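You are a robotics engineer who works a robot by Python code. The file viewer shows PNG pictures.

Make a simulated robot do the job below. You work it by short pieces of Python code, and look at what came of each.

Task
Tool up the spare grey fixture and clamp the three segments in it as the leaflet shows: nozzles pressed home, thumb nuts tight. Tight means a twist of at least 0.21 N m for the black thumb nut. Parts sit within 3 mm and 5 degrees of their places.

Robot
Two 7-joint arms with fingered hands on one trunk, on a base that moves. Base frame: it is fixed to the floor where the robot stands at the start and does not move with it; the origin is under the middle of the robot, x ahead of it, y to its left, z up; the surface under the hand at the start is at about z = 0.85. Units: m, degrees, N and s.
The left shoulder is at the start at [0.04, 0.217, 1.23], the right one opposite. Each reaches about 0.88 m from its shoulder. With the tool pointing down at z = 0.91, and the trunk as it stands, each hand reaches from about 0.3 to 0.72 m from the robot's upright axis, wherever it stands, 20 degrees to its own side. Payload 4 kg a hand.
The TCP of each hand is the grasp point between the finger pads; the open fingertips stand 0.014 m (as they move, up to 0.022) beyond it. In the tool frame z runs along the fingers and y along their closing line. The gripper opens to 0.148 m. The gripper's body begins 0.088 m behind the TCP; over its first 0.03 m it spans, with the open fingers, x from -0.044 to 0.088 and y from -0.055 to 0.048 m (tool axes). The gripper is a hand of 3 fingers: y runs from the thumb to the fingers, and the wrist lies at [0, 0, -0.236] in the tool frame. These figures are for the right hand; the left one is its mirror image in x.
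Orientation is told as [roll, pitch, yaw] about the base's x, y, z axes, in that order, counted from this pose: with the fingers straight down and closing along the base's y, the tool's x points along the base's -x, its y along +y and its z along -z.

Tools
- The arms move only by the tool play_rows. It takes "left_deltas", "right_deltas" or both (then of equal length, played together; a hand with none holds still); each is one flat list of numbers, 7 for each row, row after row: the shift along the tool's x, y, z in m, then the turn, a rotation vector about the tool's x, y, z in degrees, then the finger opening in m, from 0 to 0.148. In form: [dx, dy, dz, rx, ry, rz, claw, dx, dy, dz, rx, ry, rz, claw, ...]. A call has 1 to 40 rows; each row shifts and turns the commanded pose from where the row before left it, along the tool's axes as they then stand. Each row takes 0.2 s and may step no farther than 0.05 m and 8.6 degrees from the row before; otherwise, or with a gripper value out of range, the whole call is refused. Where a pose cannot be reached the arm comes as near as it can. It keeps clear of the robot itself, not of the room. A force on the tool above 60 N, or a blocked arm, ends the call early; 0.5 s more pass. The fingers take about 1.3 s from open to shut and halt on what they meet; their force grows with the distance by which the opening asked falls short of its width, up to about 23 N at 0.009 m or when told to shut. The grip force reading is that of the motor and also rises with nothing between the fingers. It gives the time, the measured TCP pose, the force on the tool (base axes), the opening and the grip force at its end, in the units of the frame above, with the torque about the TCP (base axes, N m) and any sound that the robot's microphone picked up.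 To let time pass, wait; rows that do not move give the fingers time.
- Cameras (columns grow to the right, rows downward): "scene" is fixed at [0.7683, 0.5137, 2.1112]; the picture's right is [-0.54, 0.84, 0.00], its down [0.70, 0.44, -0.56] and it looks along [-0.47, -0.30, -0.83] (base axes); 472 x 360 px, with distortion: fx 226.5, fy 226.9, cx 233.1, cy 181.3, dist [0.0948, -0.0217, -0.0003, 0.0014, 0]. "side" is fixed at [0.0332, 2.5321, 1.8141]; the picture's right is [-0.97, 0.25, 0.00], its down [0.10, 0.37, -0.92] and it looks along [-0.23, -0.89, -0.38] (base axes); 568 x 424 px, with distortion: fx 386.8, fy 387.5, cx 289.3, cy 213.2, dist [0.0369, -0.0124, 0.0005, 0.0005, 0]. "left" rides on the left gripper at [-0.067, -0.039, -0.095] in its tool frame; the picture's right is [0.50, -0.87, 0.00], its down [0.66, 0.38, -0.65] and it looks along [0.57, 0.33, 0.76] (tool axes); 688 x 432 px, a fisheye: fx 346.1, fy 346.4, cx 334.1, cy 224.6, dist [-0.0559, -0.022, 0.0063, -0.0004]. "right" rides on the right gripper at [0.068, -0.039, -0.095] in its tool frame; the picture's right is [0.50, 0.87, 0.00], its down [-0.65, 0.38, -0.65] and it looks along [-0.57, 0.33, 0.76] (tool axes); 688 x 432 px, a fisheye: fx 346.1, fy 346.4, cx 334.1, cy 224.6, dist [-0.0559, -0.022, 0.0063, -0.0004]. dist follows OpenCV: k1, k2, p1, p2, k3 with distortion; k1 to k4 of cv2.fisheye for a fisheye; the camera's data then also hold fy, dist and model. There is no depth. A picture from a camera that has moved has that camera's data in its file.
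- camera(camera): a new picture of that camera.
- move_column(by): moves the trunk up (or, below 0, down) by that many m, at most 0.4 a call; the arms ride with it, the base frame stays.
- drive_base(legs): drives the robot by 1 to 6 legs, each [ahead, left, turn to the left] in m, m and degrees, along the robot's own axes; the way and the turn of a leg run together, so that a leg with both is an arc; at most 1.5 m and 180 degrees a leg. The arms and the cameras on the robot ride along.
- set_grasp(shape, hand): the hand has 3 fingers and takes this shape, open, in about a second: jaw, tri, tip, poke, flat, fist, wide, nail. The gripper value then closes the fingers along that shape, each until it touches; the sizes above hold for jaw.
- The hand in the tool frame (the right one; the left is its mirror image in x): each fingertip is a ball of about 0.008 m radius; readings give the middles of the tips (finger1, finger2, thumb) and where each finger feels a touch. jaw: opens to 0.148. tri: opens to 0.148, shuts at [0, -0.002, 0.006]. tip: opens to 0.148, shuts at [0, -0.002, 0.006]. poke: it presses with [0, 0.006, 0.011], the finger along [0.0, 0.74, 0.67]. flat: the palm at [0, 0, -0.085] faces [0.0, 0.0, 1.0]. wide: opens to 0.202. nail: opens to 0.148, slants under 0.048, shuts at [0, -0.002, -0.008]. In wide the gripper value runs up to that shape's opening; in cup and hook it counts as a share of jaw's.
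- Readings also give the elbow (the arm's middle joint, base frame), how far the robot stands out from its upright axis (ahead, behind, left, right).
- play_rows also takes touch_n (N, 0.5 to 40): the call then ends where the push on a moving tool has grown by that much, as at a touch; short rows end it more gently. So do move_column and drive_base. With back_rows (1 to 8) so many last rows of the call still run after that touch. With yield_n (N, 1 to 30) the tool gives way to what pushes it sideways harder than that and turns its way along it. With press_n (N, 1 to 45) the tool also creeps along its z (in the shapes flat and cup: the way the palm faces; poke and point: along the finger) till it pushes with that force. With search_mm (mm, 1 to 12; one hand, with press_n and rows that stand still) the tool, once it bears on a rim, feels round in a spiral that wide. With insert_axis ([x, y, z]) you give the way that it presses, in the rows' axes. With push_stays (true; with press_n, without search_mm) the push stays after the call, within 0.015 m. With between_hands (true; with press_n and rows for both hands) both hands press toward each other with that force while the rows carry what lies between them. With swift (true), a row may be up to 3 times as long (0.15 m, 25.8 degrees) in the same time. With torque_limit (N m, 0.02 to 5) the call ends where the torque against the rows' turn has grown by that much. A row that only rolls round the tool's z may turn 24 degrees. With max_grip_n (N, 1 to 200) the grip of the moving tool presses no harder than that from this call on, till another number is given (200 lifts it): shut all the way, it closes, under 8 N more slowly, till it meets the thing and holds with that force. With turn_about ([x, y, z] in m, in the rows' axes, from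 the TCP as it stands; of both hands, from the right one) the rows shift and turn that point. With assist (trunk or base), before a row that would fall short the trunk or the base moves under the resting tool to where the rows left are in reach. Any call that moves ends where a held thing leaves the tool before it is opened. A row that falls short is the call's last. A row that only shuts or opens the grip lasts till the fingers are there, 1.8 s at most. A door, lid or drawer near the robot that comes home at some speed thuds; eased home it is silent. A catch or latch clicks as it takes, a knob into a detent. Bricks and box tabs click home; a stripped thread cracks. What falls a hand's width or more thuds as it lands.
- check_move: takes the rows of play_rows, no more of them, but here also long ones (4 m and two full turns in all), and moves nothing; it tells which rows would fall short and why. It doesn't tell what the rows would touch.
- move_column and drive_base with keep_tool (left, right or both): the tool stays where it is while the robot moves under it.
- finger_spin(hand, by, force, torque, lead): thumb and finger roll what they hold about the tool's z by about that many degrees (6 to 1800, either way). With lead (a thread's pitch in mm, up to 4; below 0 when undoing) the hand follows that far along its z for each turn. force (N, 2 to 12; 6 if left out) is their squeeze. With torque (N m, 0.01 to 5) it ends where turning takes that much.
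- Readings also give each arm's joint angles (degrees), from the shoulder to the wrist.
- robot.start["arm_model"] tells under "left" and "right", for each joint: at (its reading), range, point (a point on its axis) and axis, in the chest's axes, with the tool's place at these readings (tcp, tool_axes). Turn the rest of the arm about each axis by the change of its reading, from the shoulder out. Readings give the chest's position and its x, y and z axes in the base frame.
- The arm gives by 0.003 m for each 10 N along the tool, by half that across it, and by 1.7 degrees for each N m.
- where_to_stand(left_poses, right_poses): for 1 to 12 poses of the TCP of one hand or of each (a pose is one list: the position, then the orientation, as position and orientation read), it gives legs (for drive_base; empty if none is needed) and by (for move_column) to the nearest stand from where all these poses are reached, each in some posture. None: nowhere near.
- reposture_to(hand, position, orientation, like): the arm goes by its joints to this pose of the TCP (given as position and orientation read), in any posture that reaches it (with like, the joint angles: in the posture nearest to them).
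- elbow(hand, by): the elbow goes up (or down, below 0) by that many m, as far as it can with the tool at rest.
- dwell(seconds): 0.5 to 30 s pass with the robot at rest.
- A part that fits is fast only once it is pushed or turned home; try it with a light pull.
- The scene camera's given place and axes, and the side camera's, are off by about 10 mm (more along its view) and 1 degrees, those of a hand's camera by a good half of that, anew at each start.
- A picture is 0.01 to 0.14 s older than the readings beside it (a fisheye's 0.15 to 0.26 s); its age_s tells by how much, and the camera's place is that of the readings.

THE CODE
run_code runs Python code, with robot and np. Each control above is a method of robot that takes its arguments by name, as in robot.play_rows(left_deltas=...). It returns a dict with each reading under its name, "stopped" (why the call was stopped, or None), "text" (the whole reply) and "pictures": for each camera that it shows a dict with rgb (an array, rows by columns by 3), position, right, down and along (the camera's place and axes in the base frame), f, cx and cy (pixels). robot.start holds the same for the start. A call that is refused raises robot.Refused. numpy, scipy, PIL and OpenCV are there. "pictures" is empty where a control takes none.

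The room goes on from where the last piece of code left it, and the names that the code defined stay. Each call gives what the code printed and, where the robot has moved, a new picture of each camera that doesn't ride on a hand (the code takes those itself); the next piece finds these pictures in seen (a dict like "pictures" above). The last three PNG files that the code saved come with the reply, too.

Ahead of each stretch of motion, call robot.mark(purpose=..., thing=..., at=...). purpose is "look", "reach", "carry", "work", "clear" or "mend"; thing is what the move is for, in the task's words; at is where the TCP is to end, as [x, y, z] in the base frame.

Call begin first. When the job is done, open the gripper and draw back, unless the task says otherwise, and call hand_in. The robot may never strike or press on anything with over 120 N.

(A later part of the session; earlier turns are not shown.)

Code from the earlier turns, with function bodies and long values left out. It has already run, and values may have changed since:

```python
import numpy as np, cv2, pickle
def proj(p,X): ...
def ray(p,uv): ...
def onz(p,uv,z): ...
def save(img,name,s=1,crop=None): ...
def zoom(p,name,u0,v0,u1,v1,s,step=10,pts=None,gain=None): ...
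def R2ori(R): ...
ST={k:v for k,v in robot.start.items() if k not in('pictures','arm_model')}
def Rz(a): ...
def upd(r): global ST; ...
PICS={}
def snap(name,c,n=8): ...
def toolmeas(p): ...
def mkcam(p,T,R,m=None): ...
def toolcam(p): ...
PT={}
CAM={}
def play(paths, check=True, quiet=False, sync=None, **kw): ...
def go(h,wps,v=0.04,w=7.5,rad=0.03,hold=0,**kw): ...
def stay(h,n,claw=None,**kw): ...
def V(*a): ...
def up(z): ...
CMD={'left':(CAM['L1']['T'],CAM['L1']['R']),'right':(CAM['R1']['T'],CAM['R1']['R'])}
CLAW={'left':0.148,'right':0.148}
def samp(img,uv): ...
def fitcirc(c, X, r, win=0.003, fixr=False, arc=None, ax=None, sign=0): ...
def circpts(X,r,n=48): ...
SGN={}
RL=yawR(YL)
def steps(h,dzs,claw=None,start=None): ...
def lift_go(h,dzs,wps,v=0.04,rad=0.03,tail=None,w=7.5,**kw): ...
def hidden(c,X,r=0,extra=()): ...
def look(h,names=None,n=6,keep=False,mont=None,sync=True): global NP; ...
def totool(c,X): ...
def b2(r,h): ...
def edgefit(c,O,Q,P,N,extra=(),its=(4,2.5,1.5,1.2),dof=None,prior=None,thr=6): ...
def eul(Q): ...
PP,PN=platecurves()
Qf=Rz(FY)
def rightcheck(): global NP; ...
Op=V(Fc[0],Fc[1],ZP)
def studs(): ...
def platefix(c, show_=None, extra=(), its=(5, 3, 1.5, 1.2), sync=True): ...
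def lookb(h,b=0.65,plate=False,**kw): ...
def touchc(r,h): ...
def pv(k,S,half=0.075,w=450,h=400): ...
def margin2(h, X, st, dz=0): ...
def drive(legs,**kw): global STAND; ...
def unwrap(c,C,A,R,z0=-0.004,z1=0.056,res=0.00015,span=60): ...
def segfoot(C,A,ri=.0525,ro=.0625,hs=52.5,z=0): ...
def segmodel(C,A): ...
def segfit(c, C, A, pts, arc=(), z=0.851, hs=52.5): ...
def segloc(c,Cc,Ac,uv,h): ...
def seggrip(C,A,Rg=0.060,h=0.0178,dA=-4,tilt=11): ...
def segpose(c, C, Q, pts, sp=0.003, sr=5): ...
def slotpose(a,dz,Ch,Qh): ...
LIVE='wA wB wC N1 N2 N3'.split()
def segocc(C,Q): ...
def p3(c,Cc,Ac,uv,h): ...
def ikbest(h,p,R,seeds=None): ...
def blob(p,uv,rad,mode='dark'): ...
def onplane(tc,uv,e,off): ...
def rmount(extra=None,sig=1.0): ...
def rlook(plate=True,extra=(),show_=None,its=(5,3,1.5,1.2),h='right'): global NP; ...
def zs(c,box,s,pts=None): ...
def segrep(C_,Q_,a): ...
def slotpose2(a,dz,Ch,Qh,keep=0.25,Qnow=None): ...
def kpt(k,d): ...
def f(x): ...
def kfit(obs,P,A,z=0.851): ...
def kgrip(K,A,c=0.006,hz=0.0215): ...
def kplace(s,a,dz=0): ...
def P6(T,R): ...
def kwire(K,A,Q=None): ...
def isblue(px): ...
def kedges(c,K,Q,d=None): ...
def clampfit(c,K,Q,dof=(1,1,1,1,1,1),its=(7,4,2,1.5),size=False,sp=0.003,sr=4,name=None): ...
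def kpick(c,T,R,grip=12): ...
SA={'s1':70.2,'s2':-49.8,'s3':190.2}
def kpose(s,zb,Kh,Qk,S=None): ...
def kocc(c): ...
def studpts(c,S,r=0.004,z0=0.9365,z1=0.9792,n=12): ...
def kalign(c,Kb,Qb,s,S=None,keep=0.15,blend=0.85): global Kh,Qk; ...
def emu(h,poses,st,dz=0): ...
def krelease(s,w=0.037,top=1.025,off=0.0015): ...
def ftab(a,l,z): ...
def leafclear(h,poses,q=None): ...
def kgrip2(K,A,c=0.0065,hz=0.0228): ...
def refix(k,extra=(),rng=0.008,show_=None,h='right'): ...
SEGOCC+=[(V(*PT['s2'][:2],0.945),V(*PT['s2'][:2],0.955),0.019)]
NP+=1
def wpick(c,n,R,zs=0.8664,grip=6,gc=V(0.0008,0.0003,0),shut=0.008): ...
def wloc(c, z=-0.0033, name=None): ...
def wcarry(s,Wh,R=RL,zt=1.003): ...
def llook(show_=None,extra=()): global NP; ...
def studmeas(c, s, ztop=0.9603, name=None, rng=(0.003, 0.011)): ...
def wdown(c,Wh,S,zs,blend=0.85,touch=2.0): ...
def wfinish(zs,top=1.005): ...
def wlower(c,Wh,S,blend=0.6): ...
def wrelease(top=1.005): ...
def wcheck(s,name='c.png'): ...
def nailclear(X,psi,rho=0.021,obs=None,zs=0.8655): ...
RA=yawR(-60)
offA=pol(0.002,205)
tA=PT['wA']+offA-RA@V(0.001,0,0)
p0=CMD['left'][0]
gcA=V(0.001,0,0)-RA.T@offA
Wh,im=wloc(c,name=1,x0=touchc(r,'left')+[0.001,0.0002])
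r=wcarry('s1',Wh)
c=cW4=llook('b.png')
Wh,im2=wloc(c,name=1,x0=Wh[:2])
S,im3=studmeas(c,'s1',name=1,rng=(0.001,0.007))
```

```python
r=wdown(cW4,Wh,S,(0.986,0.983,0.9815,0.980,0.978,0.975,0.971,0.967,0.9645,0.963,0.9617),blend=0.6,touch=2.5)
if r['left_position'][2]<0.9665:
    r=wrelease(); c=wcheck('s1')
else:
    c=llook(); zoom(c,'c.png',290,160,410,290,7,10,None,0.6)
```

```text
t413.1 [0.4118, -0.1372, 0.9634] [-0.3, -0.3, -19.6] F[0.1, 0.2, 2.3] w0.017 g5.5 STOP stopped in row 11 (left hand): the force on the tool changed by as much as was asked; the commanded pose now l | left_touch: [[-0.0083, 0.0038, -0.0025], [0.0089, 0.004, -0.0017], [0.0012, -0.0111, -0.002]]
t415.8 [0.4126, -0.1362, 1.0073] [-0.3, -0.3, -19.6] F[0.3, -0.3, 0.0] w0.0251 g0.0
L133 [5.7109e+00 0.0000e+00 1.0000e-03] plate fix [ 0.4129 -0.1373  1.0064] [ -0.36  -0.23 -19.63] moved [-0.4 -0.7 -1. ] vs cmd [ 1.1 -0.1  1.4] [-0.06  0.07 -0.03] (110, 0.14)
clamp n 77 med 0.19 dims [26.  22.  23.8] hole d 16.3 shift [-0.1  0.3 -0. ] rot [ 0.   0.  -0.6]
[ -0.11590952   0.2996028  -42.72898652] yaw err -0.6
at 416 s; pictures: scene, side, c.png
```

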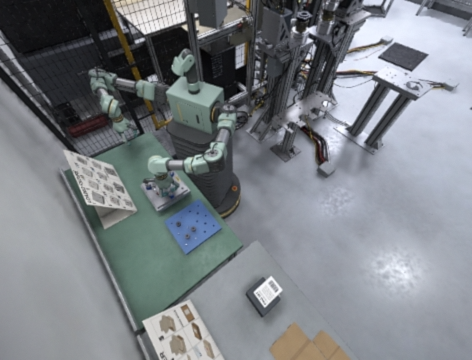

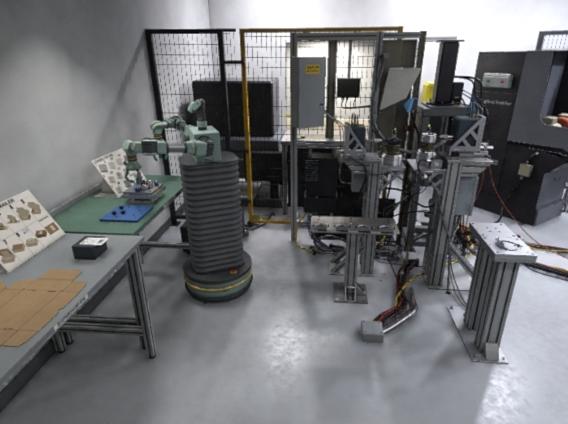

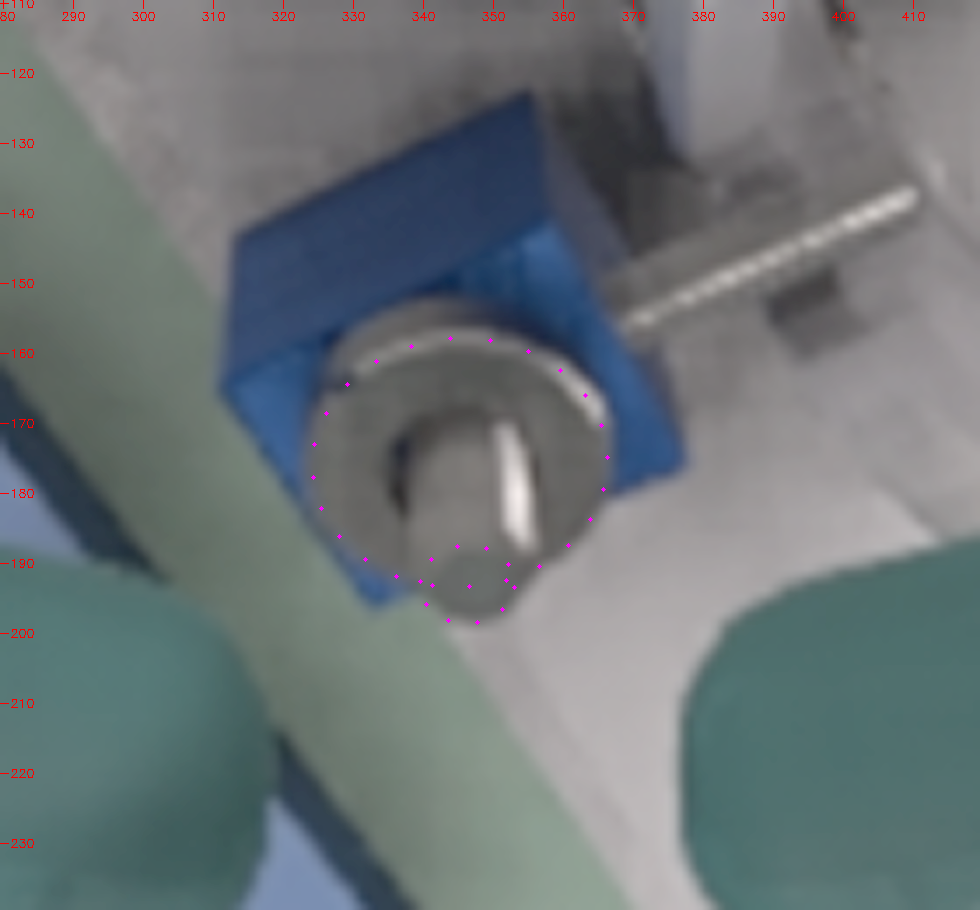

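```python
robot.mark(purpose='reach',thing='thumb nut 1',at=[float(PT['N3'][0]),float(PT['N3'][1]),0.8835])
r=upd(robot.set_grasp(shape='tip',hand='left')); CLAW['left']=r['left_gripper_width']; b2(r,'left')
Hh=V(*PT['N3'][:2],0.925); p0=CMD['left'][0]; d=(p0-Hh)*[1,1,0]; d/=np.linalg.norm(d)
r=go('left',[(V(Hh[0],Hh[1],1.012)+0.02*d,RL,0.07),(Hh,RL,0.04)],v=0.036,rad=0.05); print(r['left_fingertips'])
c=look('left',sync=False,mont='b.png'); print(((c['T']-CMD['left'][0])*1000).round(1))
zoom(c,'a.png',100,0,600,300,2.4,50,proj(c,[PT[n] for n in PT if n.startswith(('N','pg'))]),0.8)
```

```text
t416.7 [0.4126, -0.1361, 1.0073] [-0.3, -0.3, -19.6] F[0.5, -0.4, 0.5] w0.1411 g0.0
t419.0 [0.5097, -0.0167, 0.9263] [0.0, 0.2, -19.6] F[0.3, -0.4, -0.3] w0.0452 g3.5
[[-0.0221, 0.0133, 0.0049], [0.0219, 0.0126, 0.0048], [0.0003, -0.0318, 0.0054]]
L134 tool [ 0.5084 -0.0166  0.927 ] [ 1.000e-02  2.300e-01 -1.961e+01] d [-1.1  0.7  1. ] used N2 N3 rms 0.05 bad []
[-1.1  0.9  2. ]
at 419 s; pictures: scene, side, b.png, a.png
```

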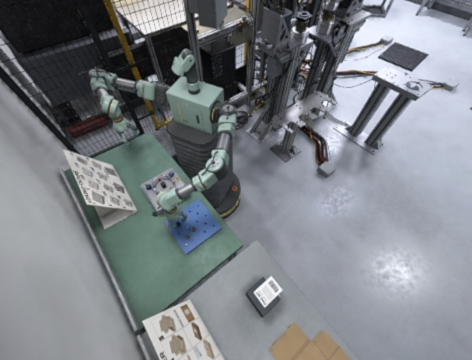

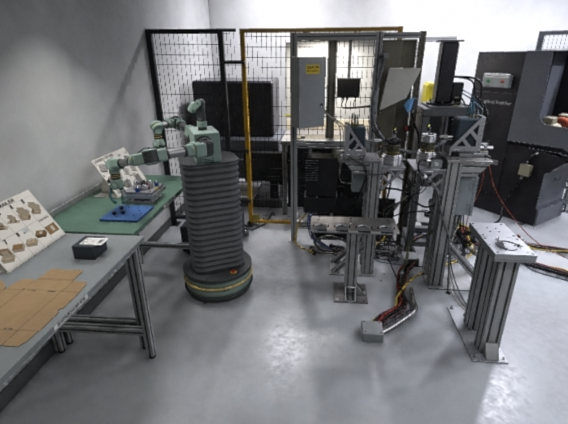

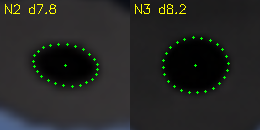

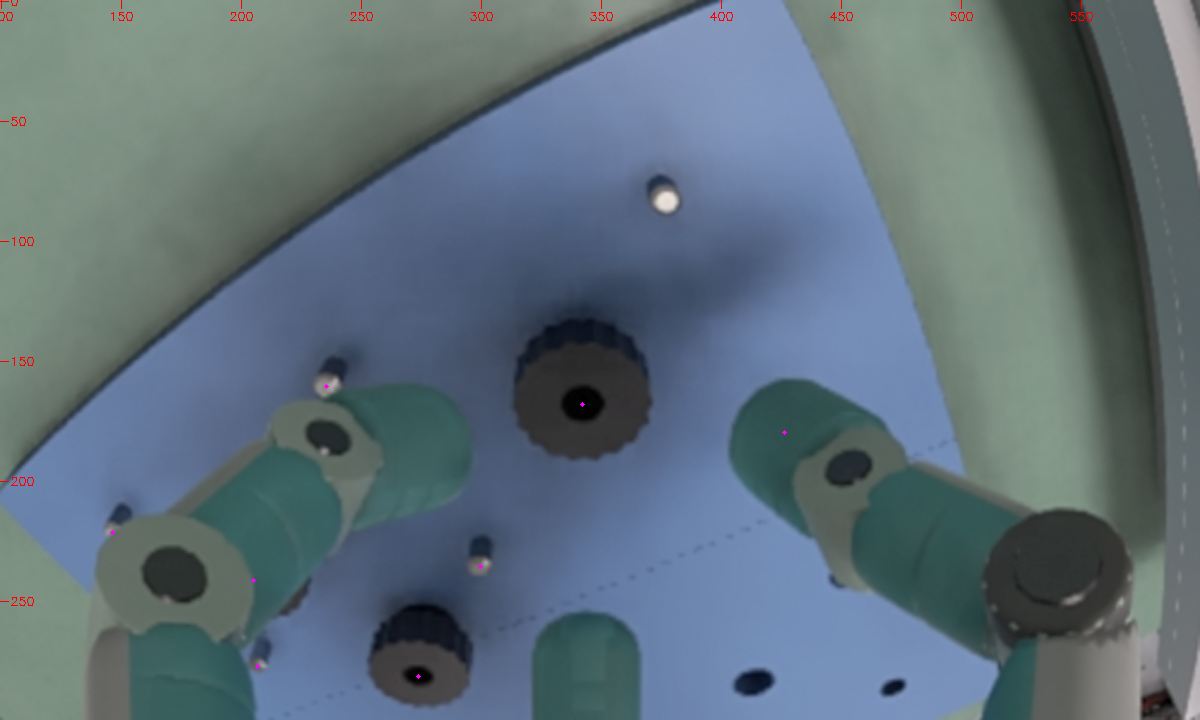

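```python
def npick(c,n,R=RL,z=0.8838,grip=8,gc=V(0.001,0,0)):
    p0=CMD['left'][0]; CMD['left']=(p0+0.7*(c['T']-p0),CMD['left'][1]); t=PT[n]-R@gc; t[2]=z; dz=CMD['left'][0][2]-z
    rows=[(t+up(d*dz),R) for d in (0.86,0.6,0.33,0.12,0.02,0,0,0,0,0)]
    r=play({'left':(rows,[0.04]*5+[0.035,0.029,0.022,0.016,0.016])},max_grip_n=grip); print(r['left_fingertips'],touchc(r,'left'))
    if n in LIVE: LIVE.remove(n)
    return r
r=npick(c,'N3')
c=cN=look('left',sync=False); print(((c['T']-CMD['left'][0])*1000).round(1))
X,rr,s=fitcirc(c,V(*c['T'][:2],0.8852),0.004,0.004,sign=1); Nh=totool(c,X); print(Nh*1000,rr)
zoom(c,'a.png',270,160,420,300,7,10,proj(c,np.vstack([circpts(X,rr,16),circpts(X,0.013,32),circpts(X-up(0.014),0.013,32)])),0.6)
```

```text
t422.1 [0.5114, -0.0186, 0.8834] [0.0, 0.2, -19.6] F[0.0, 0.05, -0.07] w0.0298 g7.8 | left_touch: [[-0.0115, 0.0066, 0.0036], [0.0122, 0.0073, 0.0038], [-0.0004, -0.013, 0.0052]]
[[-0.0174, 0.0099, 0.004], [0.017, 0.0102, 0.0038], [0.0004, -0.0193, 0.0046]] [0.00054121 0.00047614]
L135 tool [ 0.5112 -0.0185  0.8837] [ 1.000e-02  2.100e-01 -1.958e+01] d [-0.2  0.1  0.3] used N2 rms 0.03 bad []
[ 0.8 -0.7 -0.1]
[-5.1782541  -2.11977615 -1.52864658] 0.0038360676963568167
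at 422 s; pictures: scene, side, a.png
```

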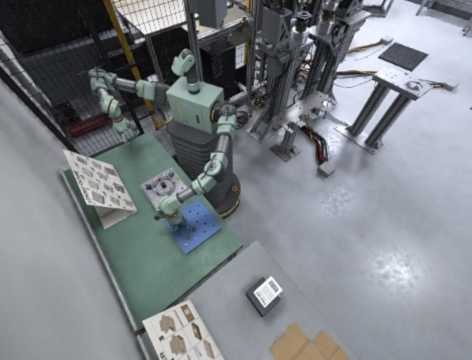

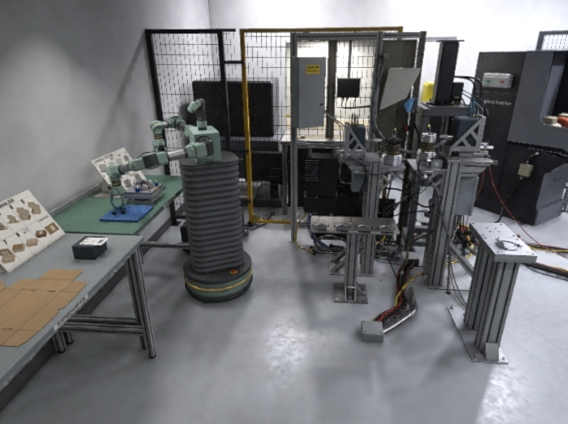

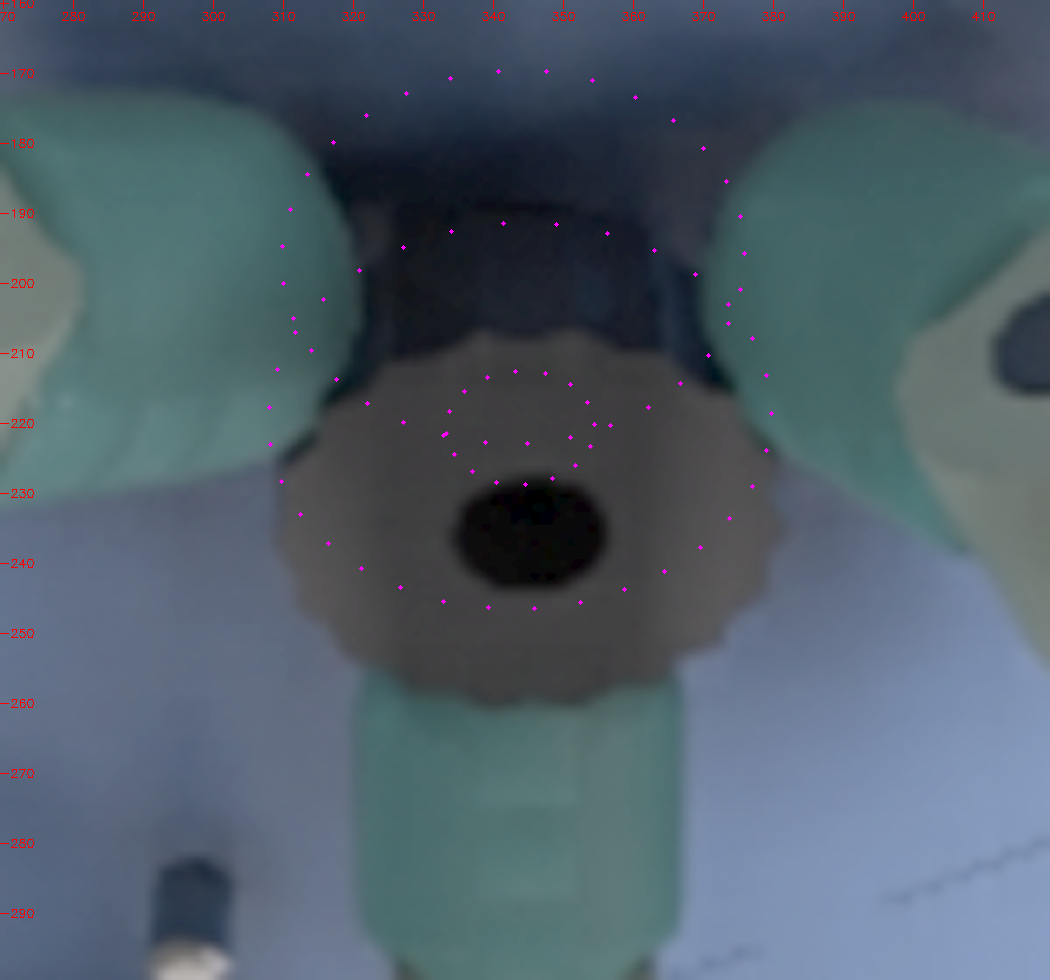

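```python
print(SGN)
def nhole(c,uv0=(345,236),rad=22):
    g=cv2.GaussianBlur(c['rgb'].astype(np.float32).mean(-1),(0,0),0.7); u0,v0=int(uv0[0]),int(uv0[1]); w=g[v0-rad+4:v0+rad,u0-rad:u0+rad]
    w=cv2.resize(w,None,fx=4,fy=4,interpolation=cv2.INTER_CUBIC); lo=np.percentile(w,3); hi=np.median(w); m=(w<(lo+hi)/2).astype(np.uint8)
    n,lab,st_,cen=cv2.connectedComponentsWithStats(m); cand=[i for i in range(1,n) if st_[i,4]>800]; i=min(cand,key=lambda i:np.linalg.norm(cen[i]-np.array(w.shape[::-1])/2))
    return (cen[i]+0.5)/4-0.5+[u0-rad,v0-rad+4],st_[i,2]/4,st_[i,3]/4
def nloc(c,z):
    tc=toolcam(c); uv,w_,h_=nhole(c); r_=ray(tc,uv); X=tc['position']+r_*(z-tc['position'][2])/r_[2]; return X,uv,w_,h_
Nh,uv,w_,h_=nloc(cN,-0.0015); print(Nh*1000,uv,w_,h_)
def ncarry(s,Nh,R=RL,zt=1.02):
    S=PT[s]; T1=V(S[0],S[1],0)-R@V(Nh[0],Nh[1],0)+up(0.9792+0.006+0.019+Nh[2]); p0=CMD['left'][0]; d=T1-p0; d[2]=0; d/=np.linalg.norm(d)
    robot.mark(purpose='carry',thing='thumb nut',at=[float(x) for x in T1-up(0.006)])
    return lift_go('left',[0.004,0.01],[(V(p0[0],p0[1],zt)+0.02*d,None,None),(V(T1[0],T1[1],zt),R,None),(T1,R,None)],v=0.036,rad=[0.045,0.012])
r=ncarry('s2',Nh); print(r['left_fingertips'],touchc(r,'left'))
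c=cN2=llook('b.png')
Nh,uv,w_,h_=nloc(c,-0.0015); print(Nh*1000,uv,w_,h_)
K,Q=clampfit(c,V(*PT['s2'][:2],0.9365),Rz(SA['s2']+180),dof=(1,1,0,0,0,1),its=(6,3,1.5)); print((K-PT['s2'])*1000,((c['T']+c['R']@Nh-PT['s2'])*1000).round(1))
zoom(c,'a.png',280,120,420,280,6,10,proj(c,np.vstack([circpts(V(*PT['s2'][:2],0.9653),0.01,24),studpts(c,PT['s2'],z0=0.9653)])),0.6)
```

```text
{'wA': 1, 'wB': 1, 'wC': 1, 'N1': -1, 'N2': -1, 'N3': -1, 'rA': 1, 'rB': 1, 'rC': 1, 'DA': 1, 'DB': 1, 'nzA': 0, 'nzB': 0, 'nzC': 0, 'd1': -1, 'd2': -1, 'h1': -1, 'h2': -1, 'h3': -1, 'pg1': 1, 'pg2': 1, 'pg3': 1, 'pg4': 1, 'pg5': 1, 's1': 0, 's2': 0, 's3': 0, 'pd1': -1, 'pd2': -1, 'ps1': -1, 'ps2': -1, 'ps3': -1, 'k1': -1, 'k2': -1}
[ 1.5522907   0.95523549 -1.5       ] [345.3712451  235.76681541] 22.25 16.25
t426.2 [0.4367, -0.2851, 1.0028] [0.0, 0.2, -19.6] F[-0.9, 0.6, 0.3] w0.0297 g8.2 | left_touch: [[-0.0111, 0.0069, 0.0038], [0.0121, 0.0079, 0.0037], [-0.0001, -0.0132, 0.0052]]
[[-0.0174, 0.0099, 0.004], [0.017, 0.0102, 0.0038], [0.0004, -0.0193, 0.0046]] [0.00080369 0.0003545 ]
L136 [ 5.0158e+00 -1.0000e-03  1.0000e-03] plate fix [ 0.4368 -0.288   0.9973] [  1.3    1.34 -20.05] moved [-0.4 -3.2 -4.8] vs cmd [-0.2 -2.1 -5.4] [ 1.3   1.34 -0.55] (102, 0.11)
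[ 1.38074672  1.02348289 -1.5       ] [344.99177494 235.54264459] 22.5 17.0
clamp n 41 med 0.24 dims [26.  22.  23.8] hole d 9.1 shift [-0.4 -1.5  0. ] rot [ 0.   0.  -0.9]
[ -0.39956385  -1.51011173 -42.73968881] [-0.  -2.1 19.6]
at 426 s; pictures: scene, side, b.png, a.png
```

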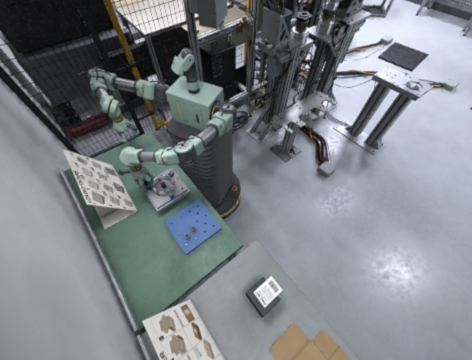

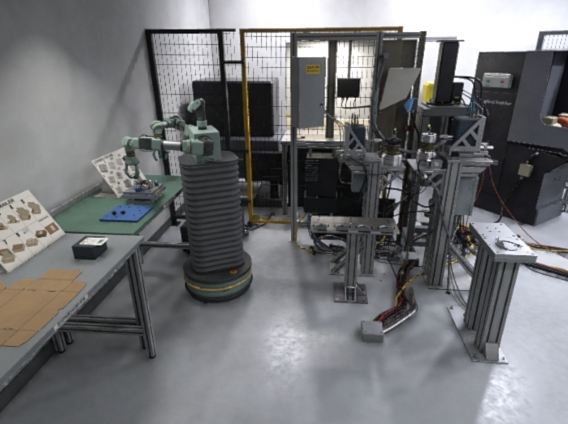

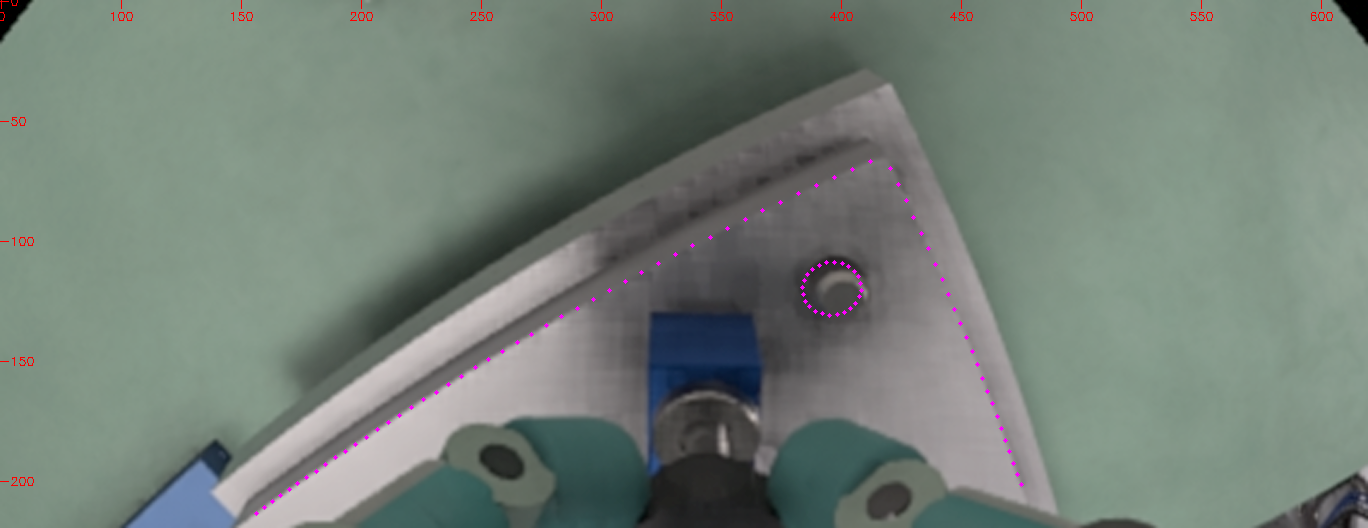

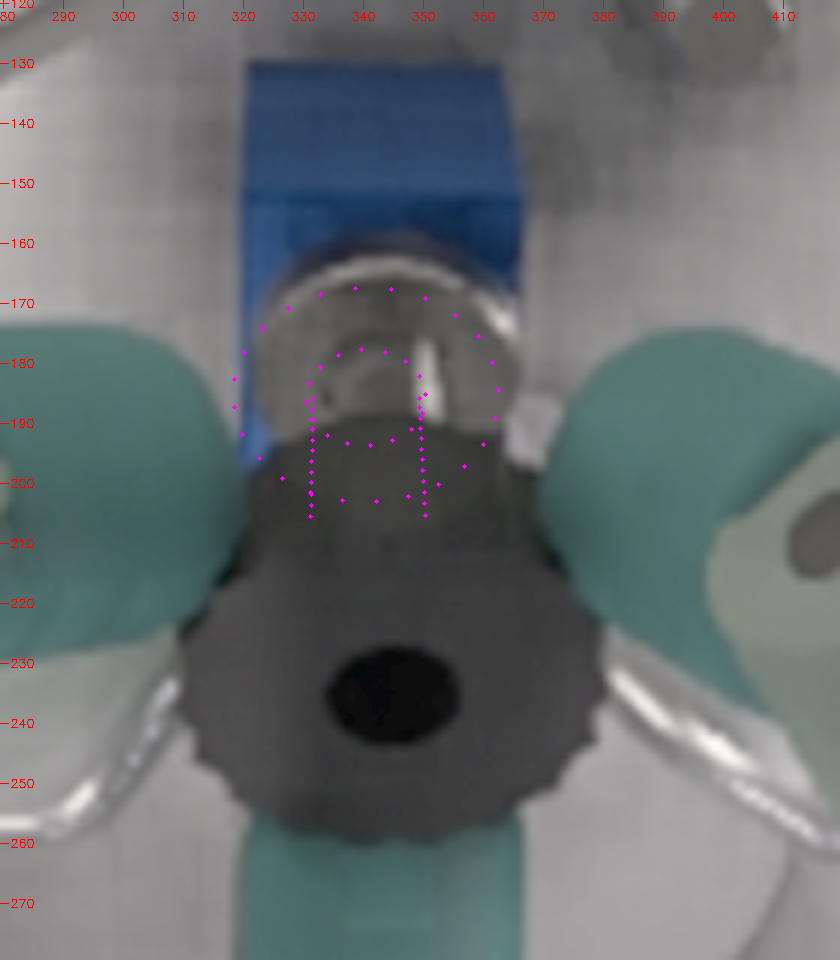

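```python
def tfix(k,dof=(1,1,1,0,0,1),rng=0.004):
    c=mkcam(PICS[k],*toolmeas(PICS[k])); c['key']=k; ex=studs()+SEGOCC
    W=Op+PP@Qf.T; vis=np.array([not hidden(c,x,0,ex) for x in W]); W=W[vis]; Nn=(PN@Qf.T)[vis]; img=cv2.GaussianBlur(c['rgb'].astype(np.float32),(0,0),1.0); best=[]
    for dx in np.arange(-rng,rng+1e-6,0.001):
        for dy in np.arange(-rng,rng+1e-6,0.001):
            D=V(dx,dy,0); g=np.linalg.norm(samp(img,proj(c,W+D+0.0007*Nn)[None])-samp(img,proj(c,W+D-0.0007*Nn)[None]),axis=-1); best.append((np.sqrt(g).mean(),dx,dy))
    b=max(best); O_,Q_,W,q=edgefit(c,Op+V(b[1],b[2],0),Qf,PP,PN,extra=ex,its=(3,2,1.5,1.2),thr=4,dof=dof)
    dR=Qf@Q_.T; T=Op+dR@(c['T']-O_); R=dR@c['R']; c2=mkcam(PICS[k],T,R); c2['key']=k; CAM[k]=c2
    print(k,'fix',T.round(4),R2ori(R).round(2),'moved',((T-c['T'])*1000).round(1),'vs cmd',((T-CMD['left'][0])*1000).round(1),q); return c2
def nstud(c,s):
    K,Q=clampfit(c,V(*PT[s][:2],0.9365),Rz(SA[s]+180),dof=(1,1,0,0,0,1),its=(6,3,1.5)); return K,(eul(Q)[2]-SA[s]-180+180)%360-180
# stud against clamp, from the pictures in which the stud's top was seen
SO_={}
for s,k,uv in (('s2','L123',(349,192.2)),('s3','L128',(342,195.5)),('s1','L133',(347,193.3))):
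    cc=tfix(k); K,ya=nstud(cc,s); Sx=onz(cc,uv,0.9792); SO_[s]=(Sx-K)*[1,1,0]; print(s,((K-PT[s])*1000).round(1)[:2],(SO_[s]*1000).round(2),ya)
c=cN2=tfix('L136'); K,ya=nstud(c,'s2'); S=K+SO_['s2']; print(((K-PT['s2'])*1000).round(1),((c['T']+c['R']@Nh-S)*1000).round(1))
zoom(c,'a.png',280,120,420,280,6,10,proj(c,np.vstack([circpts(V(*S[:2],0.9653),0.01,24),studpts(c,S,z0=0.9653)])),0.6)
```

```text
L123 fix [ 0.4383 -0.284   1.0055] [  0.08  -0.13 -19.21] moved [-0.5 -0.6  0.3] vs cmd [1.3 2.  2.8] (114, 0.1)
clamp n 78 med 0.20 dims [26.  22.  23.8] hole d 15.4 shift [0.3 0.5 0. ] rot [-0.   0.  -0.7]
s2 [0.3 0.5] [-0.56 -0.24  0.  ] -0.7200000000000273
L128 fix [ 0.2947 -0.2352  1.003 ] [  0.07  -0.   -19.66] moved [ 0.   0.2 -1.5] vs cmd [-142.3   50.8    0.3] (110, 0.11)
clamp n 71 med 0.31 dims [26.  22.  23.8] hole d 14.4 shift [-0.9  0.6  0. ] rot [ 0.  -0.   0.9]
s3 [-0.9  0.6] [-0.44 -0.32  0.  ] 0.910000000000025
L133 fix [ 0.4128 -0.1374  1.0064] [ -0.35  -0.29 -19.64] moved [-0.5 -0.8 -0.9] vs cmd [-24.2 148.6   3.7] (110, 0.11)
clamp n 76 med 0.20 dims [26.  22.  23.8] hole d 16.3 shift [-0.2  0.3 -0. ] rot [ 0.   0.  -0.6]
s1 [-0.2  0.3] [-0.38 -0.07  0.  ] -0.6299999999999955
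L136 fix [ 0.4377 -0.2862  1.0015] [  0.04   0.14 -19.65] moved [ 0.5 -1.4 -0.7] vs cmd [ 0.7 -0.2 -1.2] (106, 0.1)
clamp n 68 med 0.20 dims [26.  22.  23.8] hole d 14.9 shift [ 0.2  0.5 -0. ] rot [-0.   0.  -0.5]
[  0.2   0.5 -42.7] [ 1.2 -0.4 66.5]
at 426 s; pictures: a.png
```

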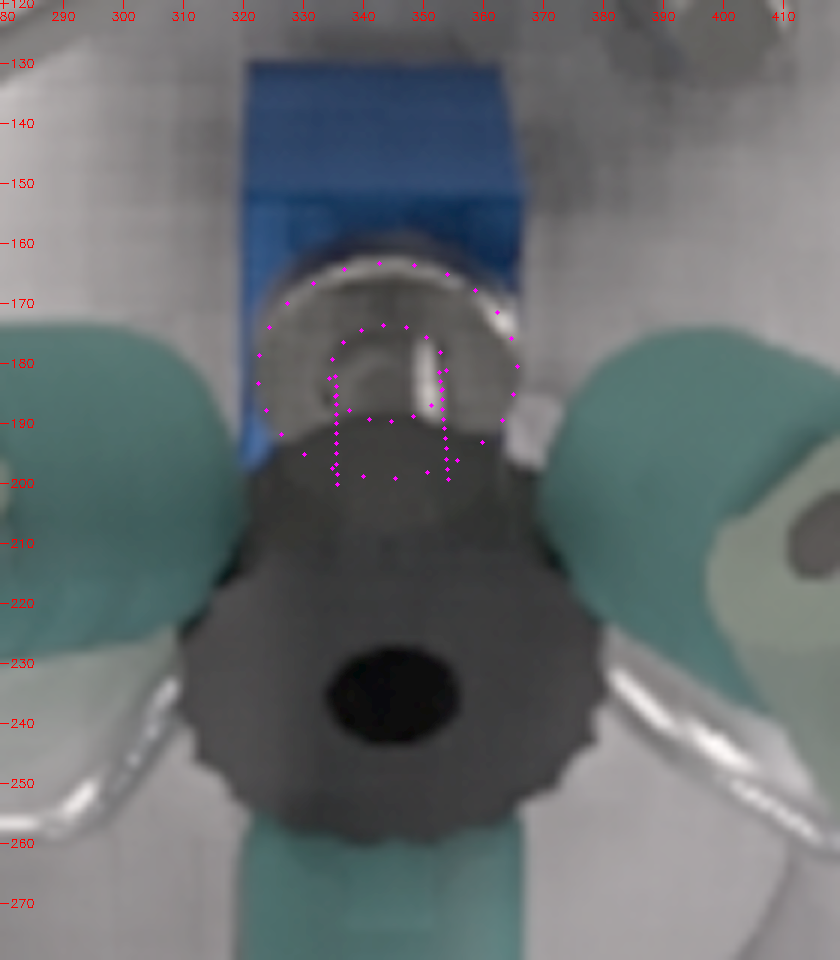

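```python
def ndown(c,Nh,S,dzs,blend=0.75,touch=3):
    p0,R=CMD['left']; e=c['T']+c['R']@Nh-S; t=p0-blend*V(e[0],e[1],0)
    return play({'left':([(t-up(z),R) for z in dzs],[CLAW['left']]*len(dzs))},touch_n=touch)
r=ndown(cN2,Nh,S,(0.001,0.0025,0.004,0.005,0.006,0.007,0.008,0.009,0.010,0.011,0.012))
r=stay('left',2)
def nlook(s,name='a.png',z=-0.0015):
    global NP
    NP+=1; k='L%d'%NP; snap(k,'left',8); c=tfix(k); K,ya=nstud(c,s); S=K+SO_[s]; Nh,uv,w_,h_=nloc(c,z)
    X=c['T']+c['R']@Nh
    # height of the nut's top if it is on the stud's axis
    r_=ray(c,uv); t=((S-c['position'])[:2]@r_[:2])/(r_[:2]@r_[:2]); Y=c['position']+t*r_
    print('nut in tool',(Nh*1000).round(1),uv.round(1),w_,h_,'off stud',((X-S)[:2]*1000).round(1),'top z %.4f'%X[2],'| on axis: top z %.4f side %.1f'%(Y[2],np.linalg.norm((Y-S)[:2])*1000),'clamp yaw %.1f'%ya)
    zoom(c,name,270,130,430,290,6,10,proj(c,np.vstack([circpts(V(*S[:2],0.9653),0.01,24)])),0.6); return c,S,Nh
c,S,Nh=nlook('s2')
```

```text
t428.2 [0.4368, -0.2833, 0.9964] [0.0, 0.2, -19.6] F[-0.2, -0.5, 0.5] w0.0289 g7.7 STOP stopped in row 8 (left hand): the force on the tool changed by as much as was asked; the commanded pose now li | left_touch: [[-0.0123, 0.0083, 0.0042], [0.0124, 0.0079, 0.0048], [-0.0016, -0.013, 0.0054]]
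t428.6 [0.4367, -0.2853, 0.9971] [0.0, 0.2, -19.6] F[0.23, 0.02, -0.04] w0.0289 g8.0 | left_touch: [[-0.012, 0.0084, 0.0057], [0.0113, 0.0084, 0.0046], [-0.002, -0.0125, 0.0058]]
L137 fix [ 0.4364 -0.285   0.9965] [ -0.     0.19 -19.65] moved [-0.7  0.2  0.3] vs cmd [-0.4 -1.7  0.1] (103, 0.1)
clamp n 71 med 0.15 dims [26.  22.  23.8] hole d 14.8 shift [0.2 0.5 0. ] rot [ 0.  -0.  -0.6]
nut in tool [ 1.1  1.8 -1.5] [342.9 235.9] 21.0 16.25 off stud [0.3 1.3] top z 0.9980 | on axis: top z 0.9987 side 1.1 clamp yaw -0.6
at 429 s; pictures: scene, side, a.png
```

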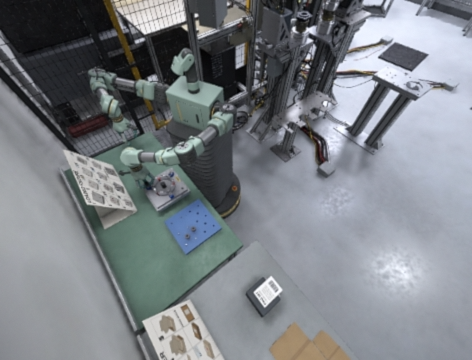

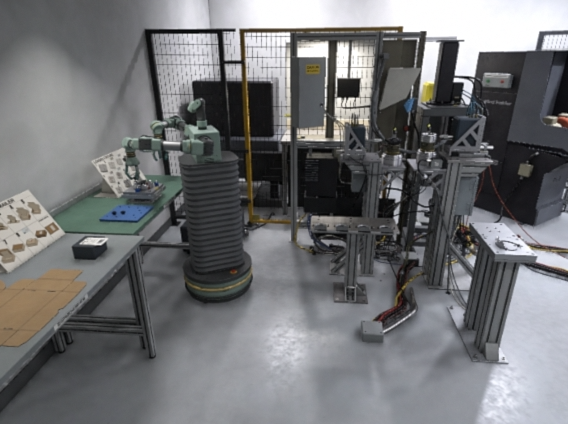

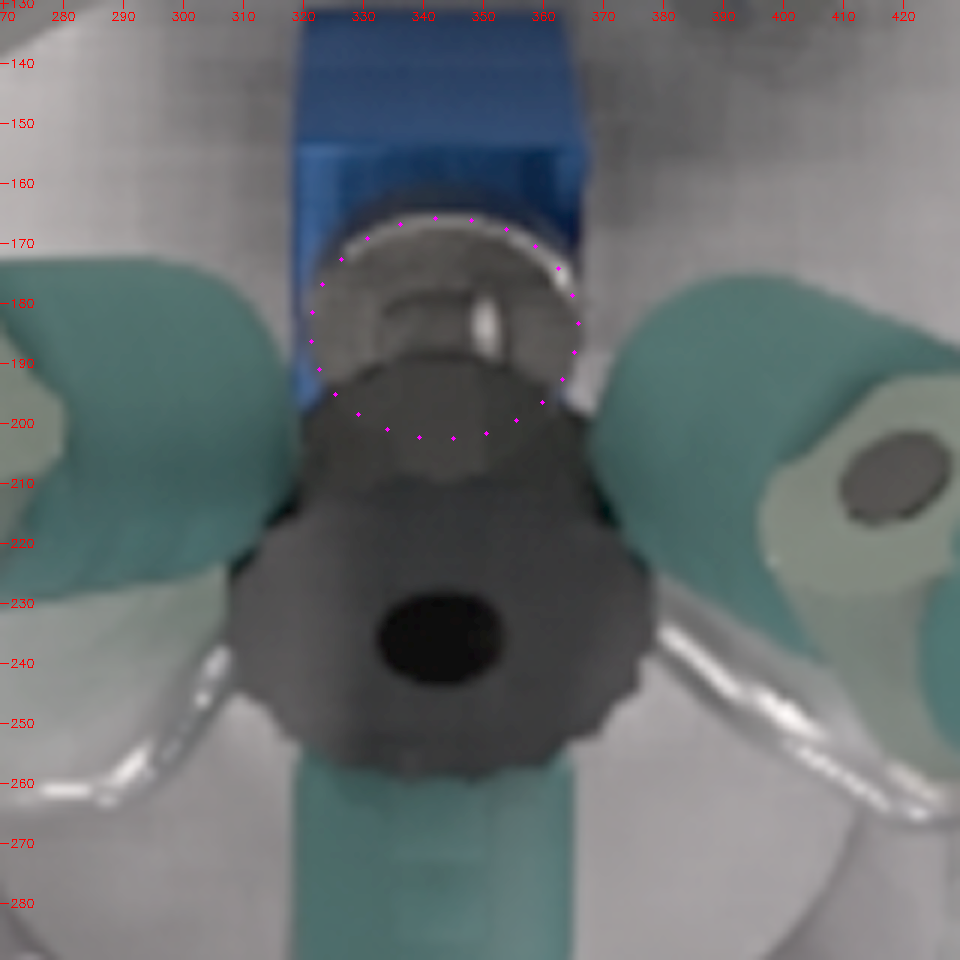

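```python
import inspect
c,S,Nh=nlook('s2','n1a.png')
save(c['rgb'],'n1b.png') if False else None
from PIL import Image
Image.fromarray(np.clip(c['rgb'],0,255).astype(np.uint8)).resize((1376,864),Image.LANCZOS).save('n1b.png')
print(c['T'],CMD['left'][0],S,ST['left_force'] if 'left_force' in ST else list(ST.keys()))
print({k:v for k,v in ST.items() if k.startswith('left')})
```

```text
L138 fix [ 0.4363 -0.285   0.9964] [ -0.     0.19 -19.65] moved [-0.7  0.2  0.2] vs cmd [-0.5 -1.7  0. ] (105, 0.1)
clamp n 71 med 0.11 dims [26.  22.  23.8] hole d 14.8 shift [ 0.2  0.5 -0. ] rot [ 0.  -0.  -0.6]
nut in tool [ 1.1  1.8 -1.5] [342.9 235.9] 21.0 16.25 off stud [0.3 1.3] top z 0.9979 | on axis: top z 0.9987 side 1.1 clamp yaw -0.6
[ 0.43633473 -0.28501469  0.99643228] [ 0.4368 -0.2833  0.9964] [ 0.43553921 -0.28425885  0.9365    ] ['stopped', 'text', 'time_s', 'left_position', 'left_orientation', 'left_wrist_force', 'left_ft_torque', 'left_gripper_width', 'left_gripper_force', 'left_shape', 'left_fingertips', 'left_joint angles', 'left_elbow', 'right_position', 'right_orientation', 'right_wrist_force', 'right_ft_torque', 'right_gripper_width', 'right_gripper_force', 'right_shape', 'right_fingertips', 'right_joint angles', 'right_elbow', 'trunk travel left (down, up)', 'robot x, y, heading', 'stands out', 'chest position', 'chest axes', "left joints allow a turn about the tool's z of", "right joints allow a turn about the tool's z of", 'left_mean force', 'right_mean force', 'left_touch', 'stopped in row 9 (left hand)', 'heard', 'stopped in row 6 (left hand)', 'stopped in row 13 (left hand)', 'stopped in row 8 (left hand)', 'stopped in row 7 (left hand)', 'the left tool went since the first touch', 'right_touch', 'stopped in row 8 (right hand)', 'stopped in row 7 (right hand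)', 'stopped in row 10 (right hand)', 'stopped in row 11 (right hand)', 'taken', 'stopped in row 5 (left hand)', 'stopped in row 11 (left hand)']
{'left_position': [0.4367, -0.2853, 0.9971], 'left_orientation': [0.0, 0.2, -19.6], 'left_wrist_force': [0.4, -0.1, 0.0], 'left_ft_torque': [0.0, 0.01, -0.01], 'left_gripper_width': 0.0289, 'left_gripper_force': 8.0, 'left_shape': 'tip', 'left_fingertips': [[-0.0182, 0.0099, 0.0036], [0.0177, 0.0109, 0.0056], [0.0004, -0.0193, 0.0046]], 'left_joint angles': [97.3, -2.5, -101.8, 72.6, -108.7, 96.7, -72.1], 'left_elbow': [0.299, -0.0399, 1.278], "left joints allow a turn about the tool's z of": [100.0, -270.0], 'left_mean force': [0.23, 0.02, -0.04], 'left_touch': [[-0.012, 0.0084, 0.0057], [0.0113, 0.0084, 0.0046], [-0.002, -0.0125, 0.0058]]}
at 429 s; pictures: n1a.png, n1b.png
```

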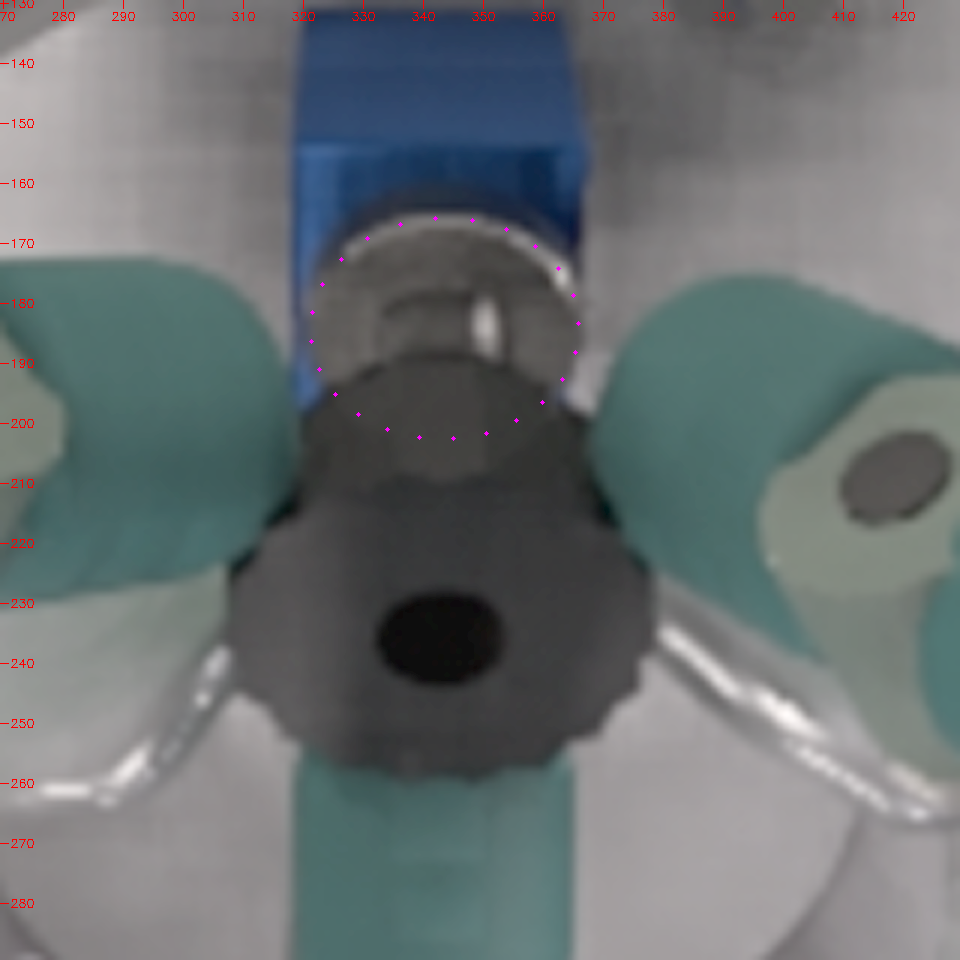

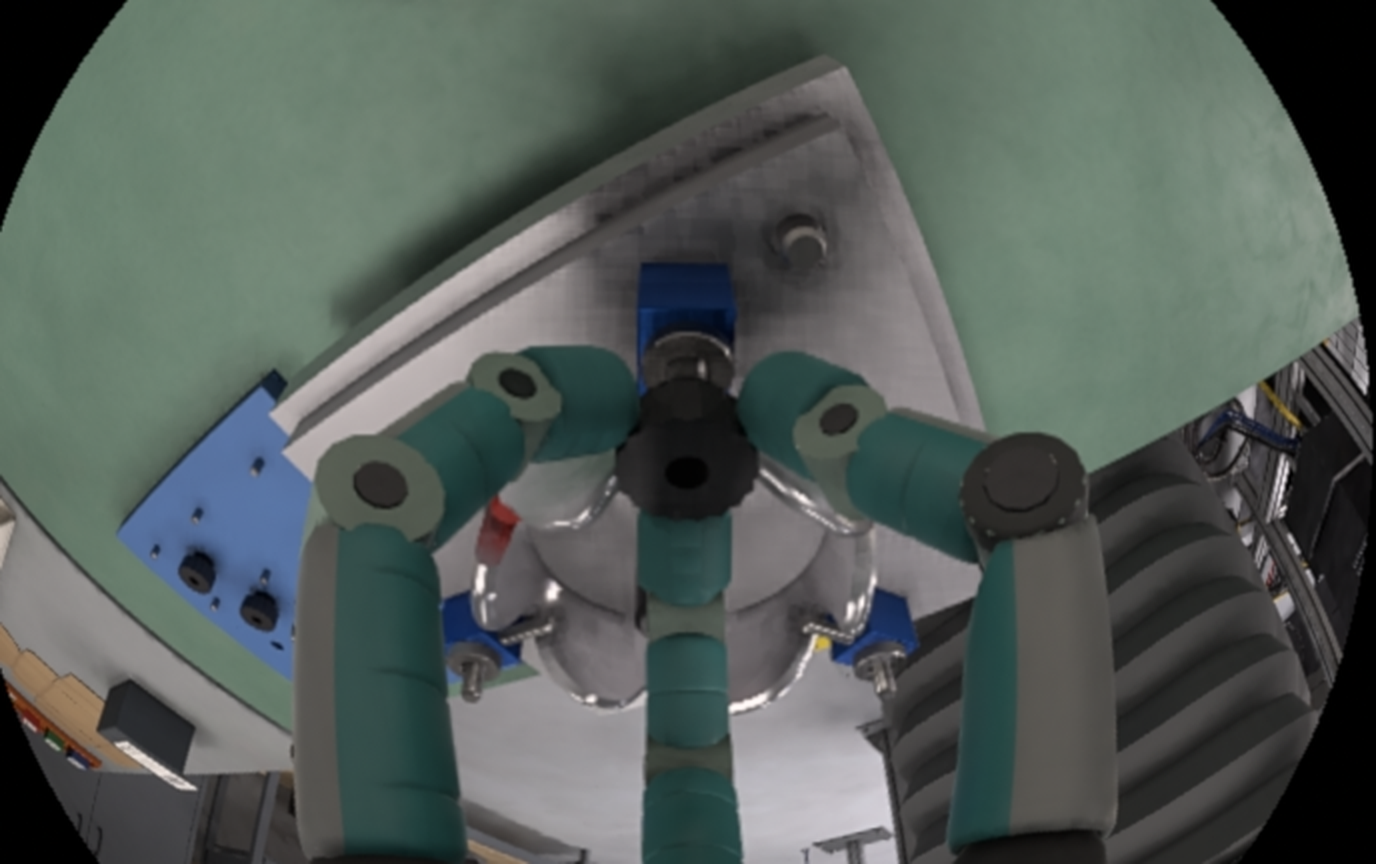

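```python
def enh(c,name,u0,v0,u1,v1,k=8,gam=0.5,hi=110,pts=None):
    a=c['rgb'][v0:v1,u0:u1].astype(np.float32); a=np.clip(a/hi,0,1)**gam*255
    a=cv2.resize(a,None,fx=k,fy=k,interpolation=cv2.INTER_CUBIC); a=np.clip(a,0,255).astype(np.uint8).copy()
    if pts is not None:
        for p in pts: cv2.circle(a,(int((p[0]-u0+0.5)*k),int((p[1]-v0+0.5)*k)),1,(255,0,255),-1)
    Image.fromarray(a).save(name)
P=[circpts(V(*S[:2],0.998),0.013,48),circpts(V(*S[:2],0.998),0.004,24),circpts(V(*S[:2],0.984),0.013,48),circpts(V(*S[:2],0.979),0.008,36),circpts(V(*S[:2],0.9653),0.004,24)]
enh(c,'n1c.png',295,160,395,270,9,1.0,100,proj(c,np.vstack(P)))
enh(c,'n1d.png',295,160,395,270,9,1.0,100)
print([k for k in PICS.keys()][-6:])
```

```text
['L133', 'L134', 'L135', 'L136', 'L137', 'L138']
at 429 s; pictures: n1c.png, n1d.png
```

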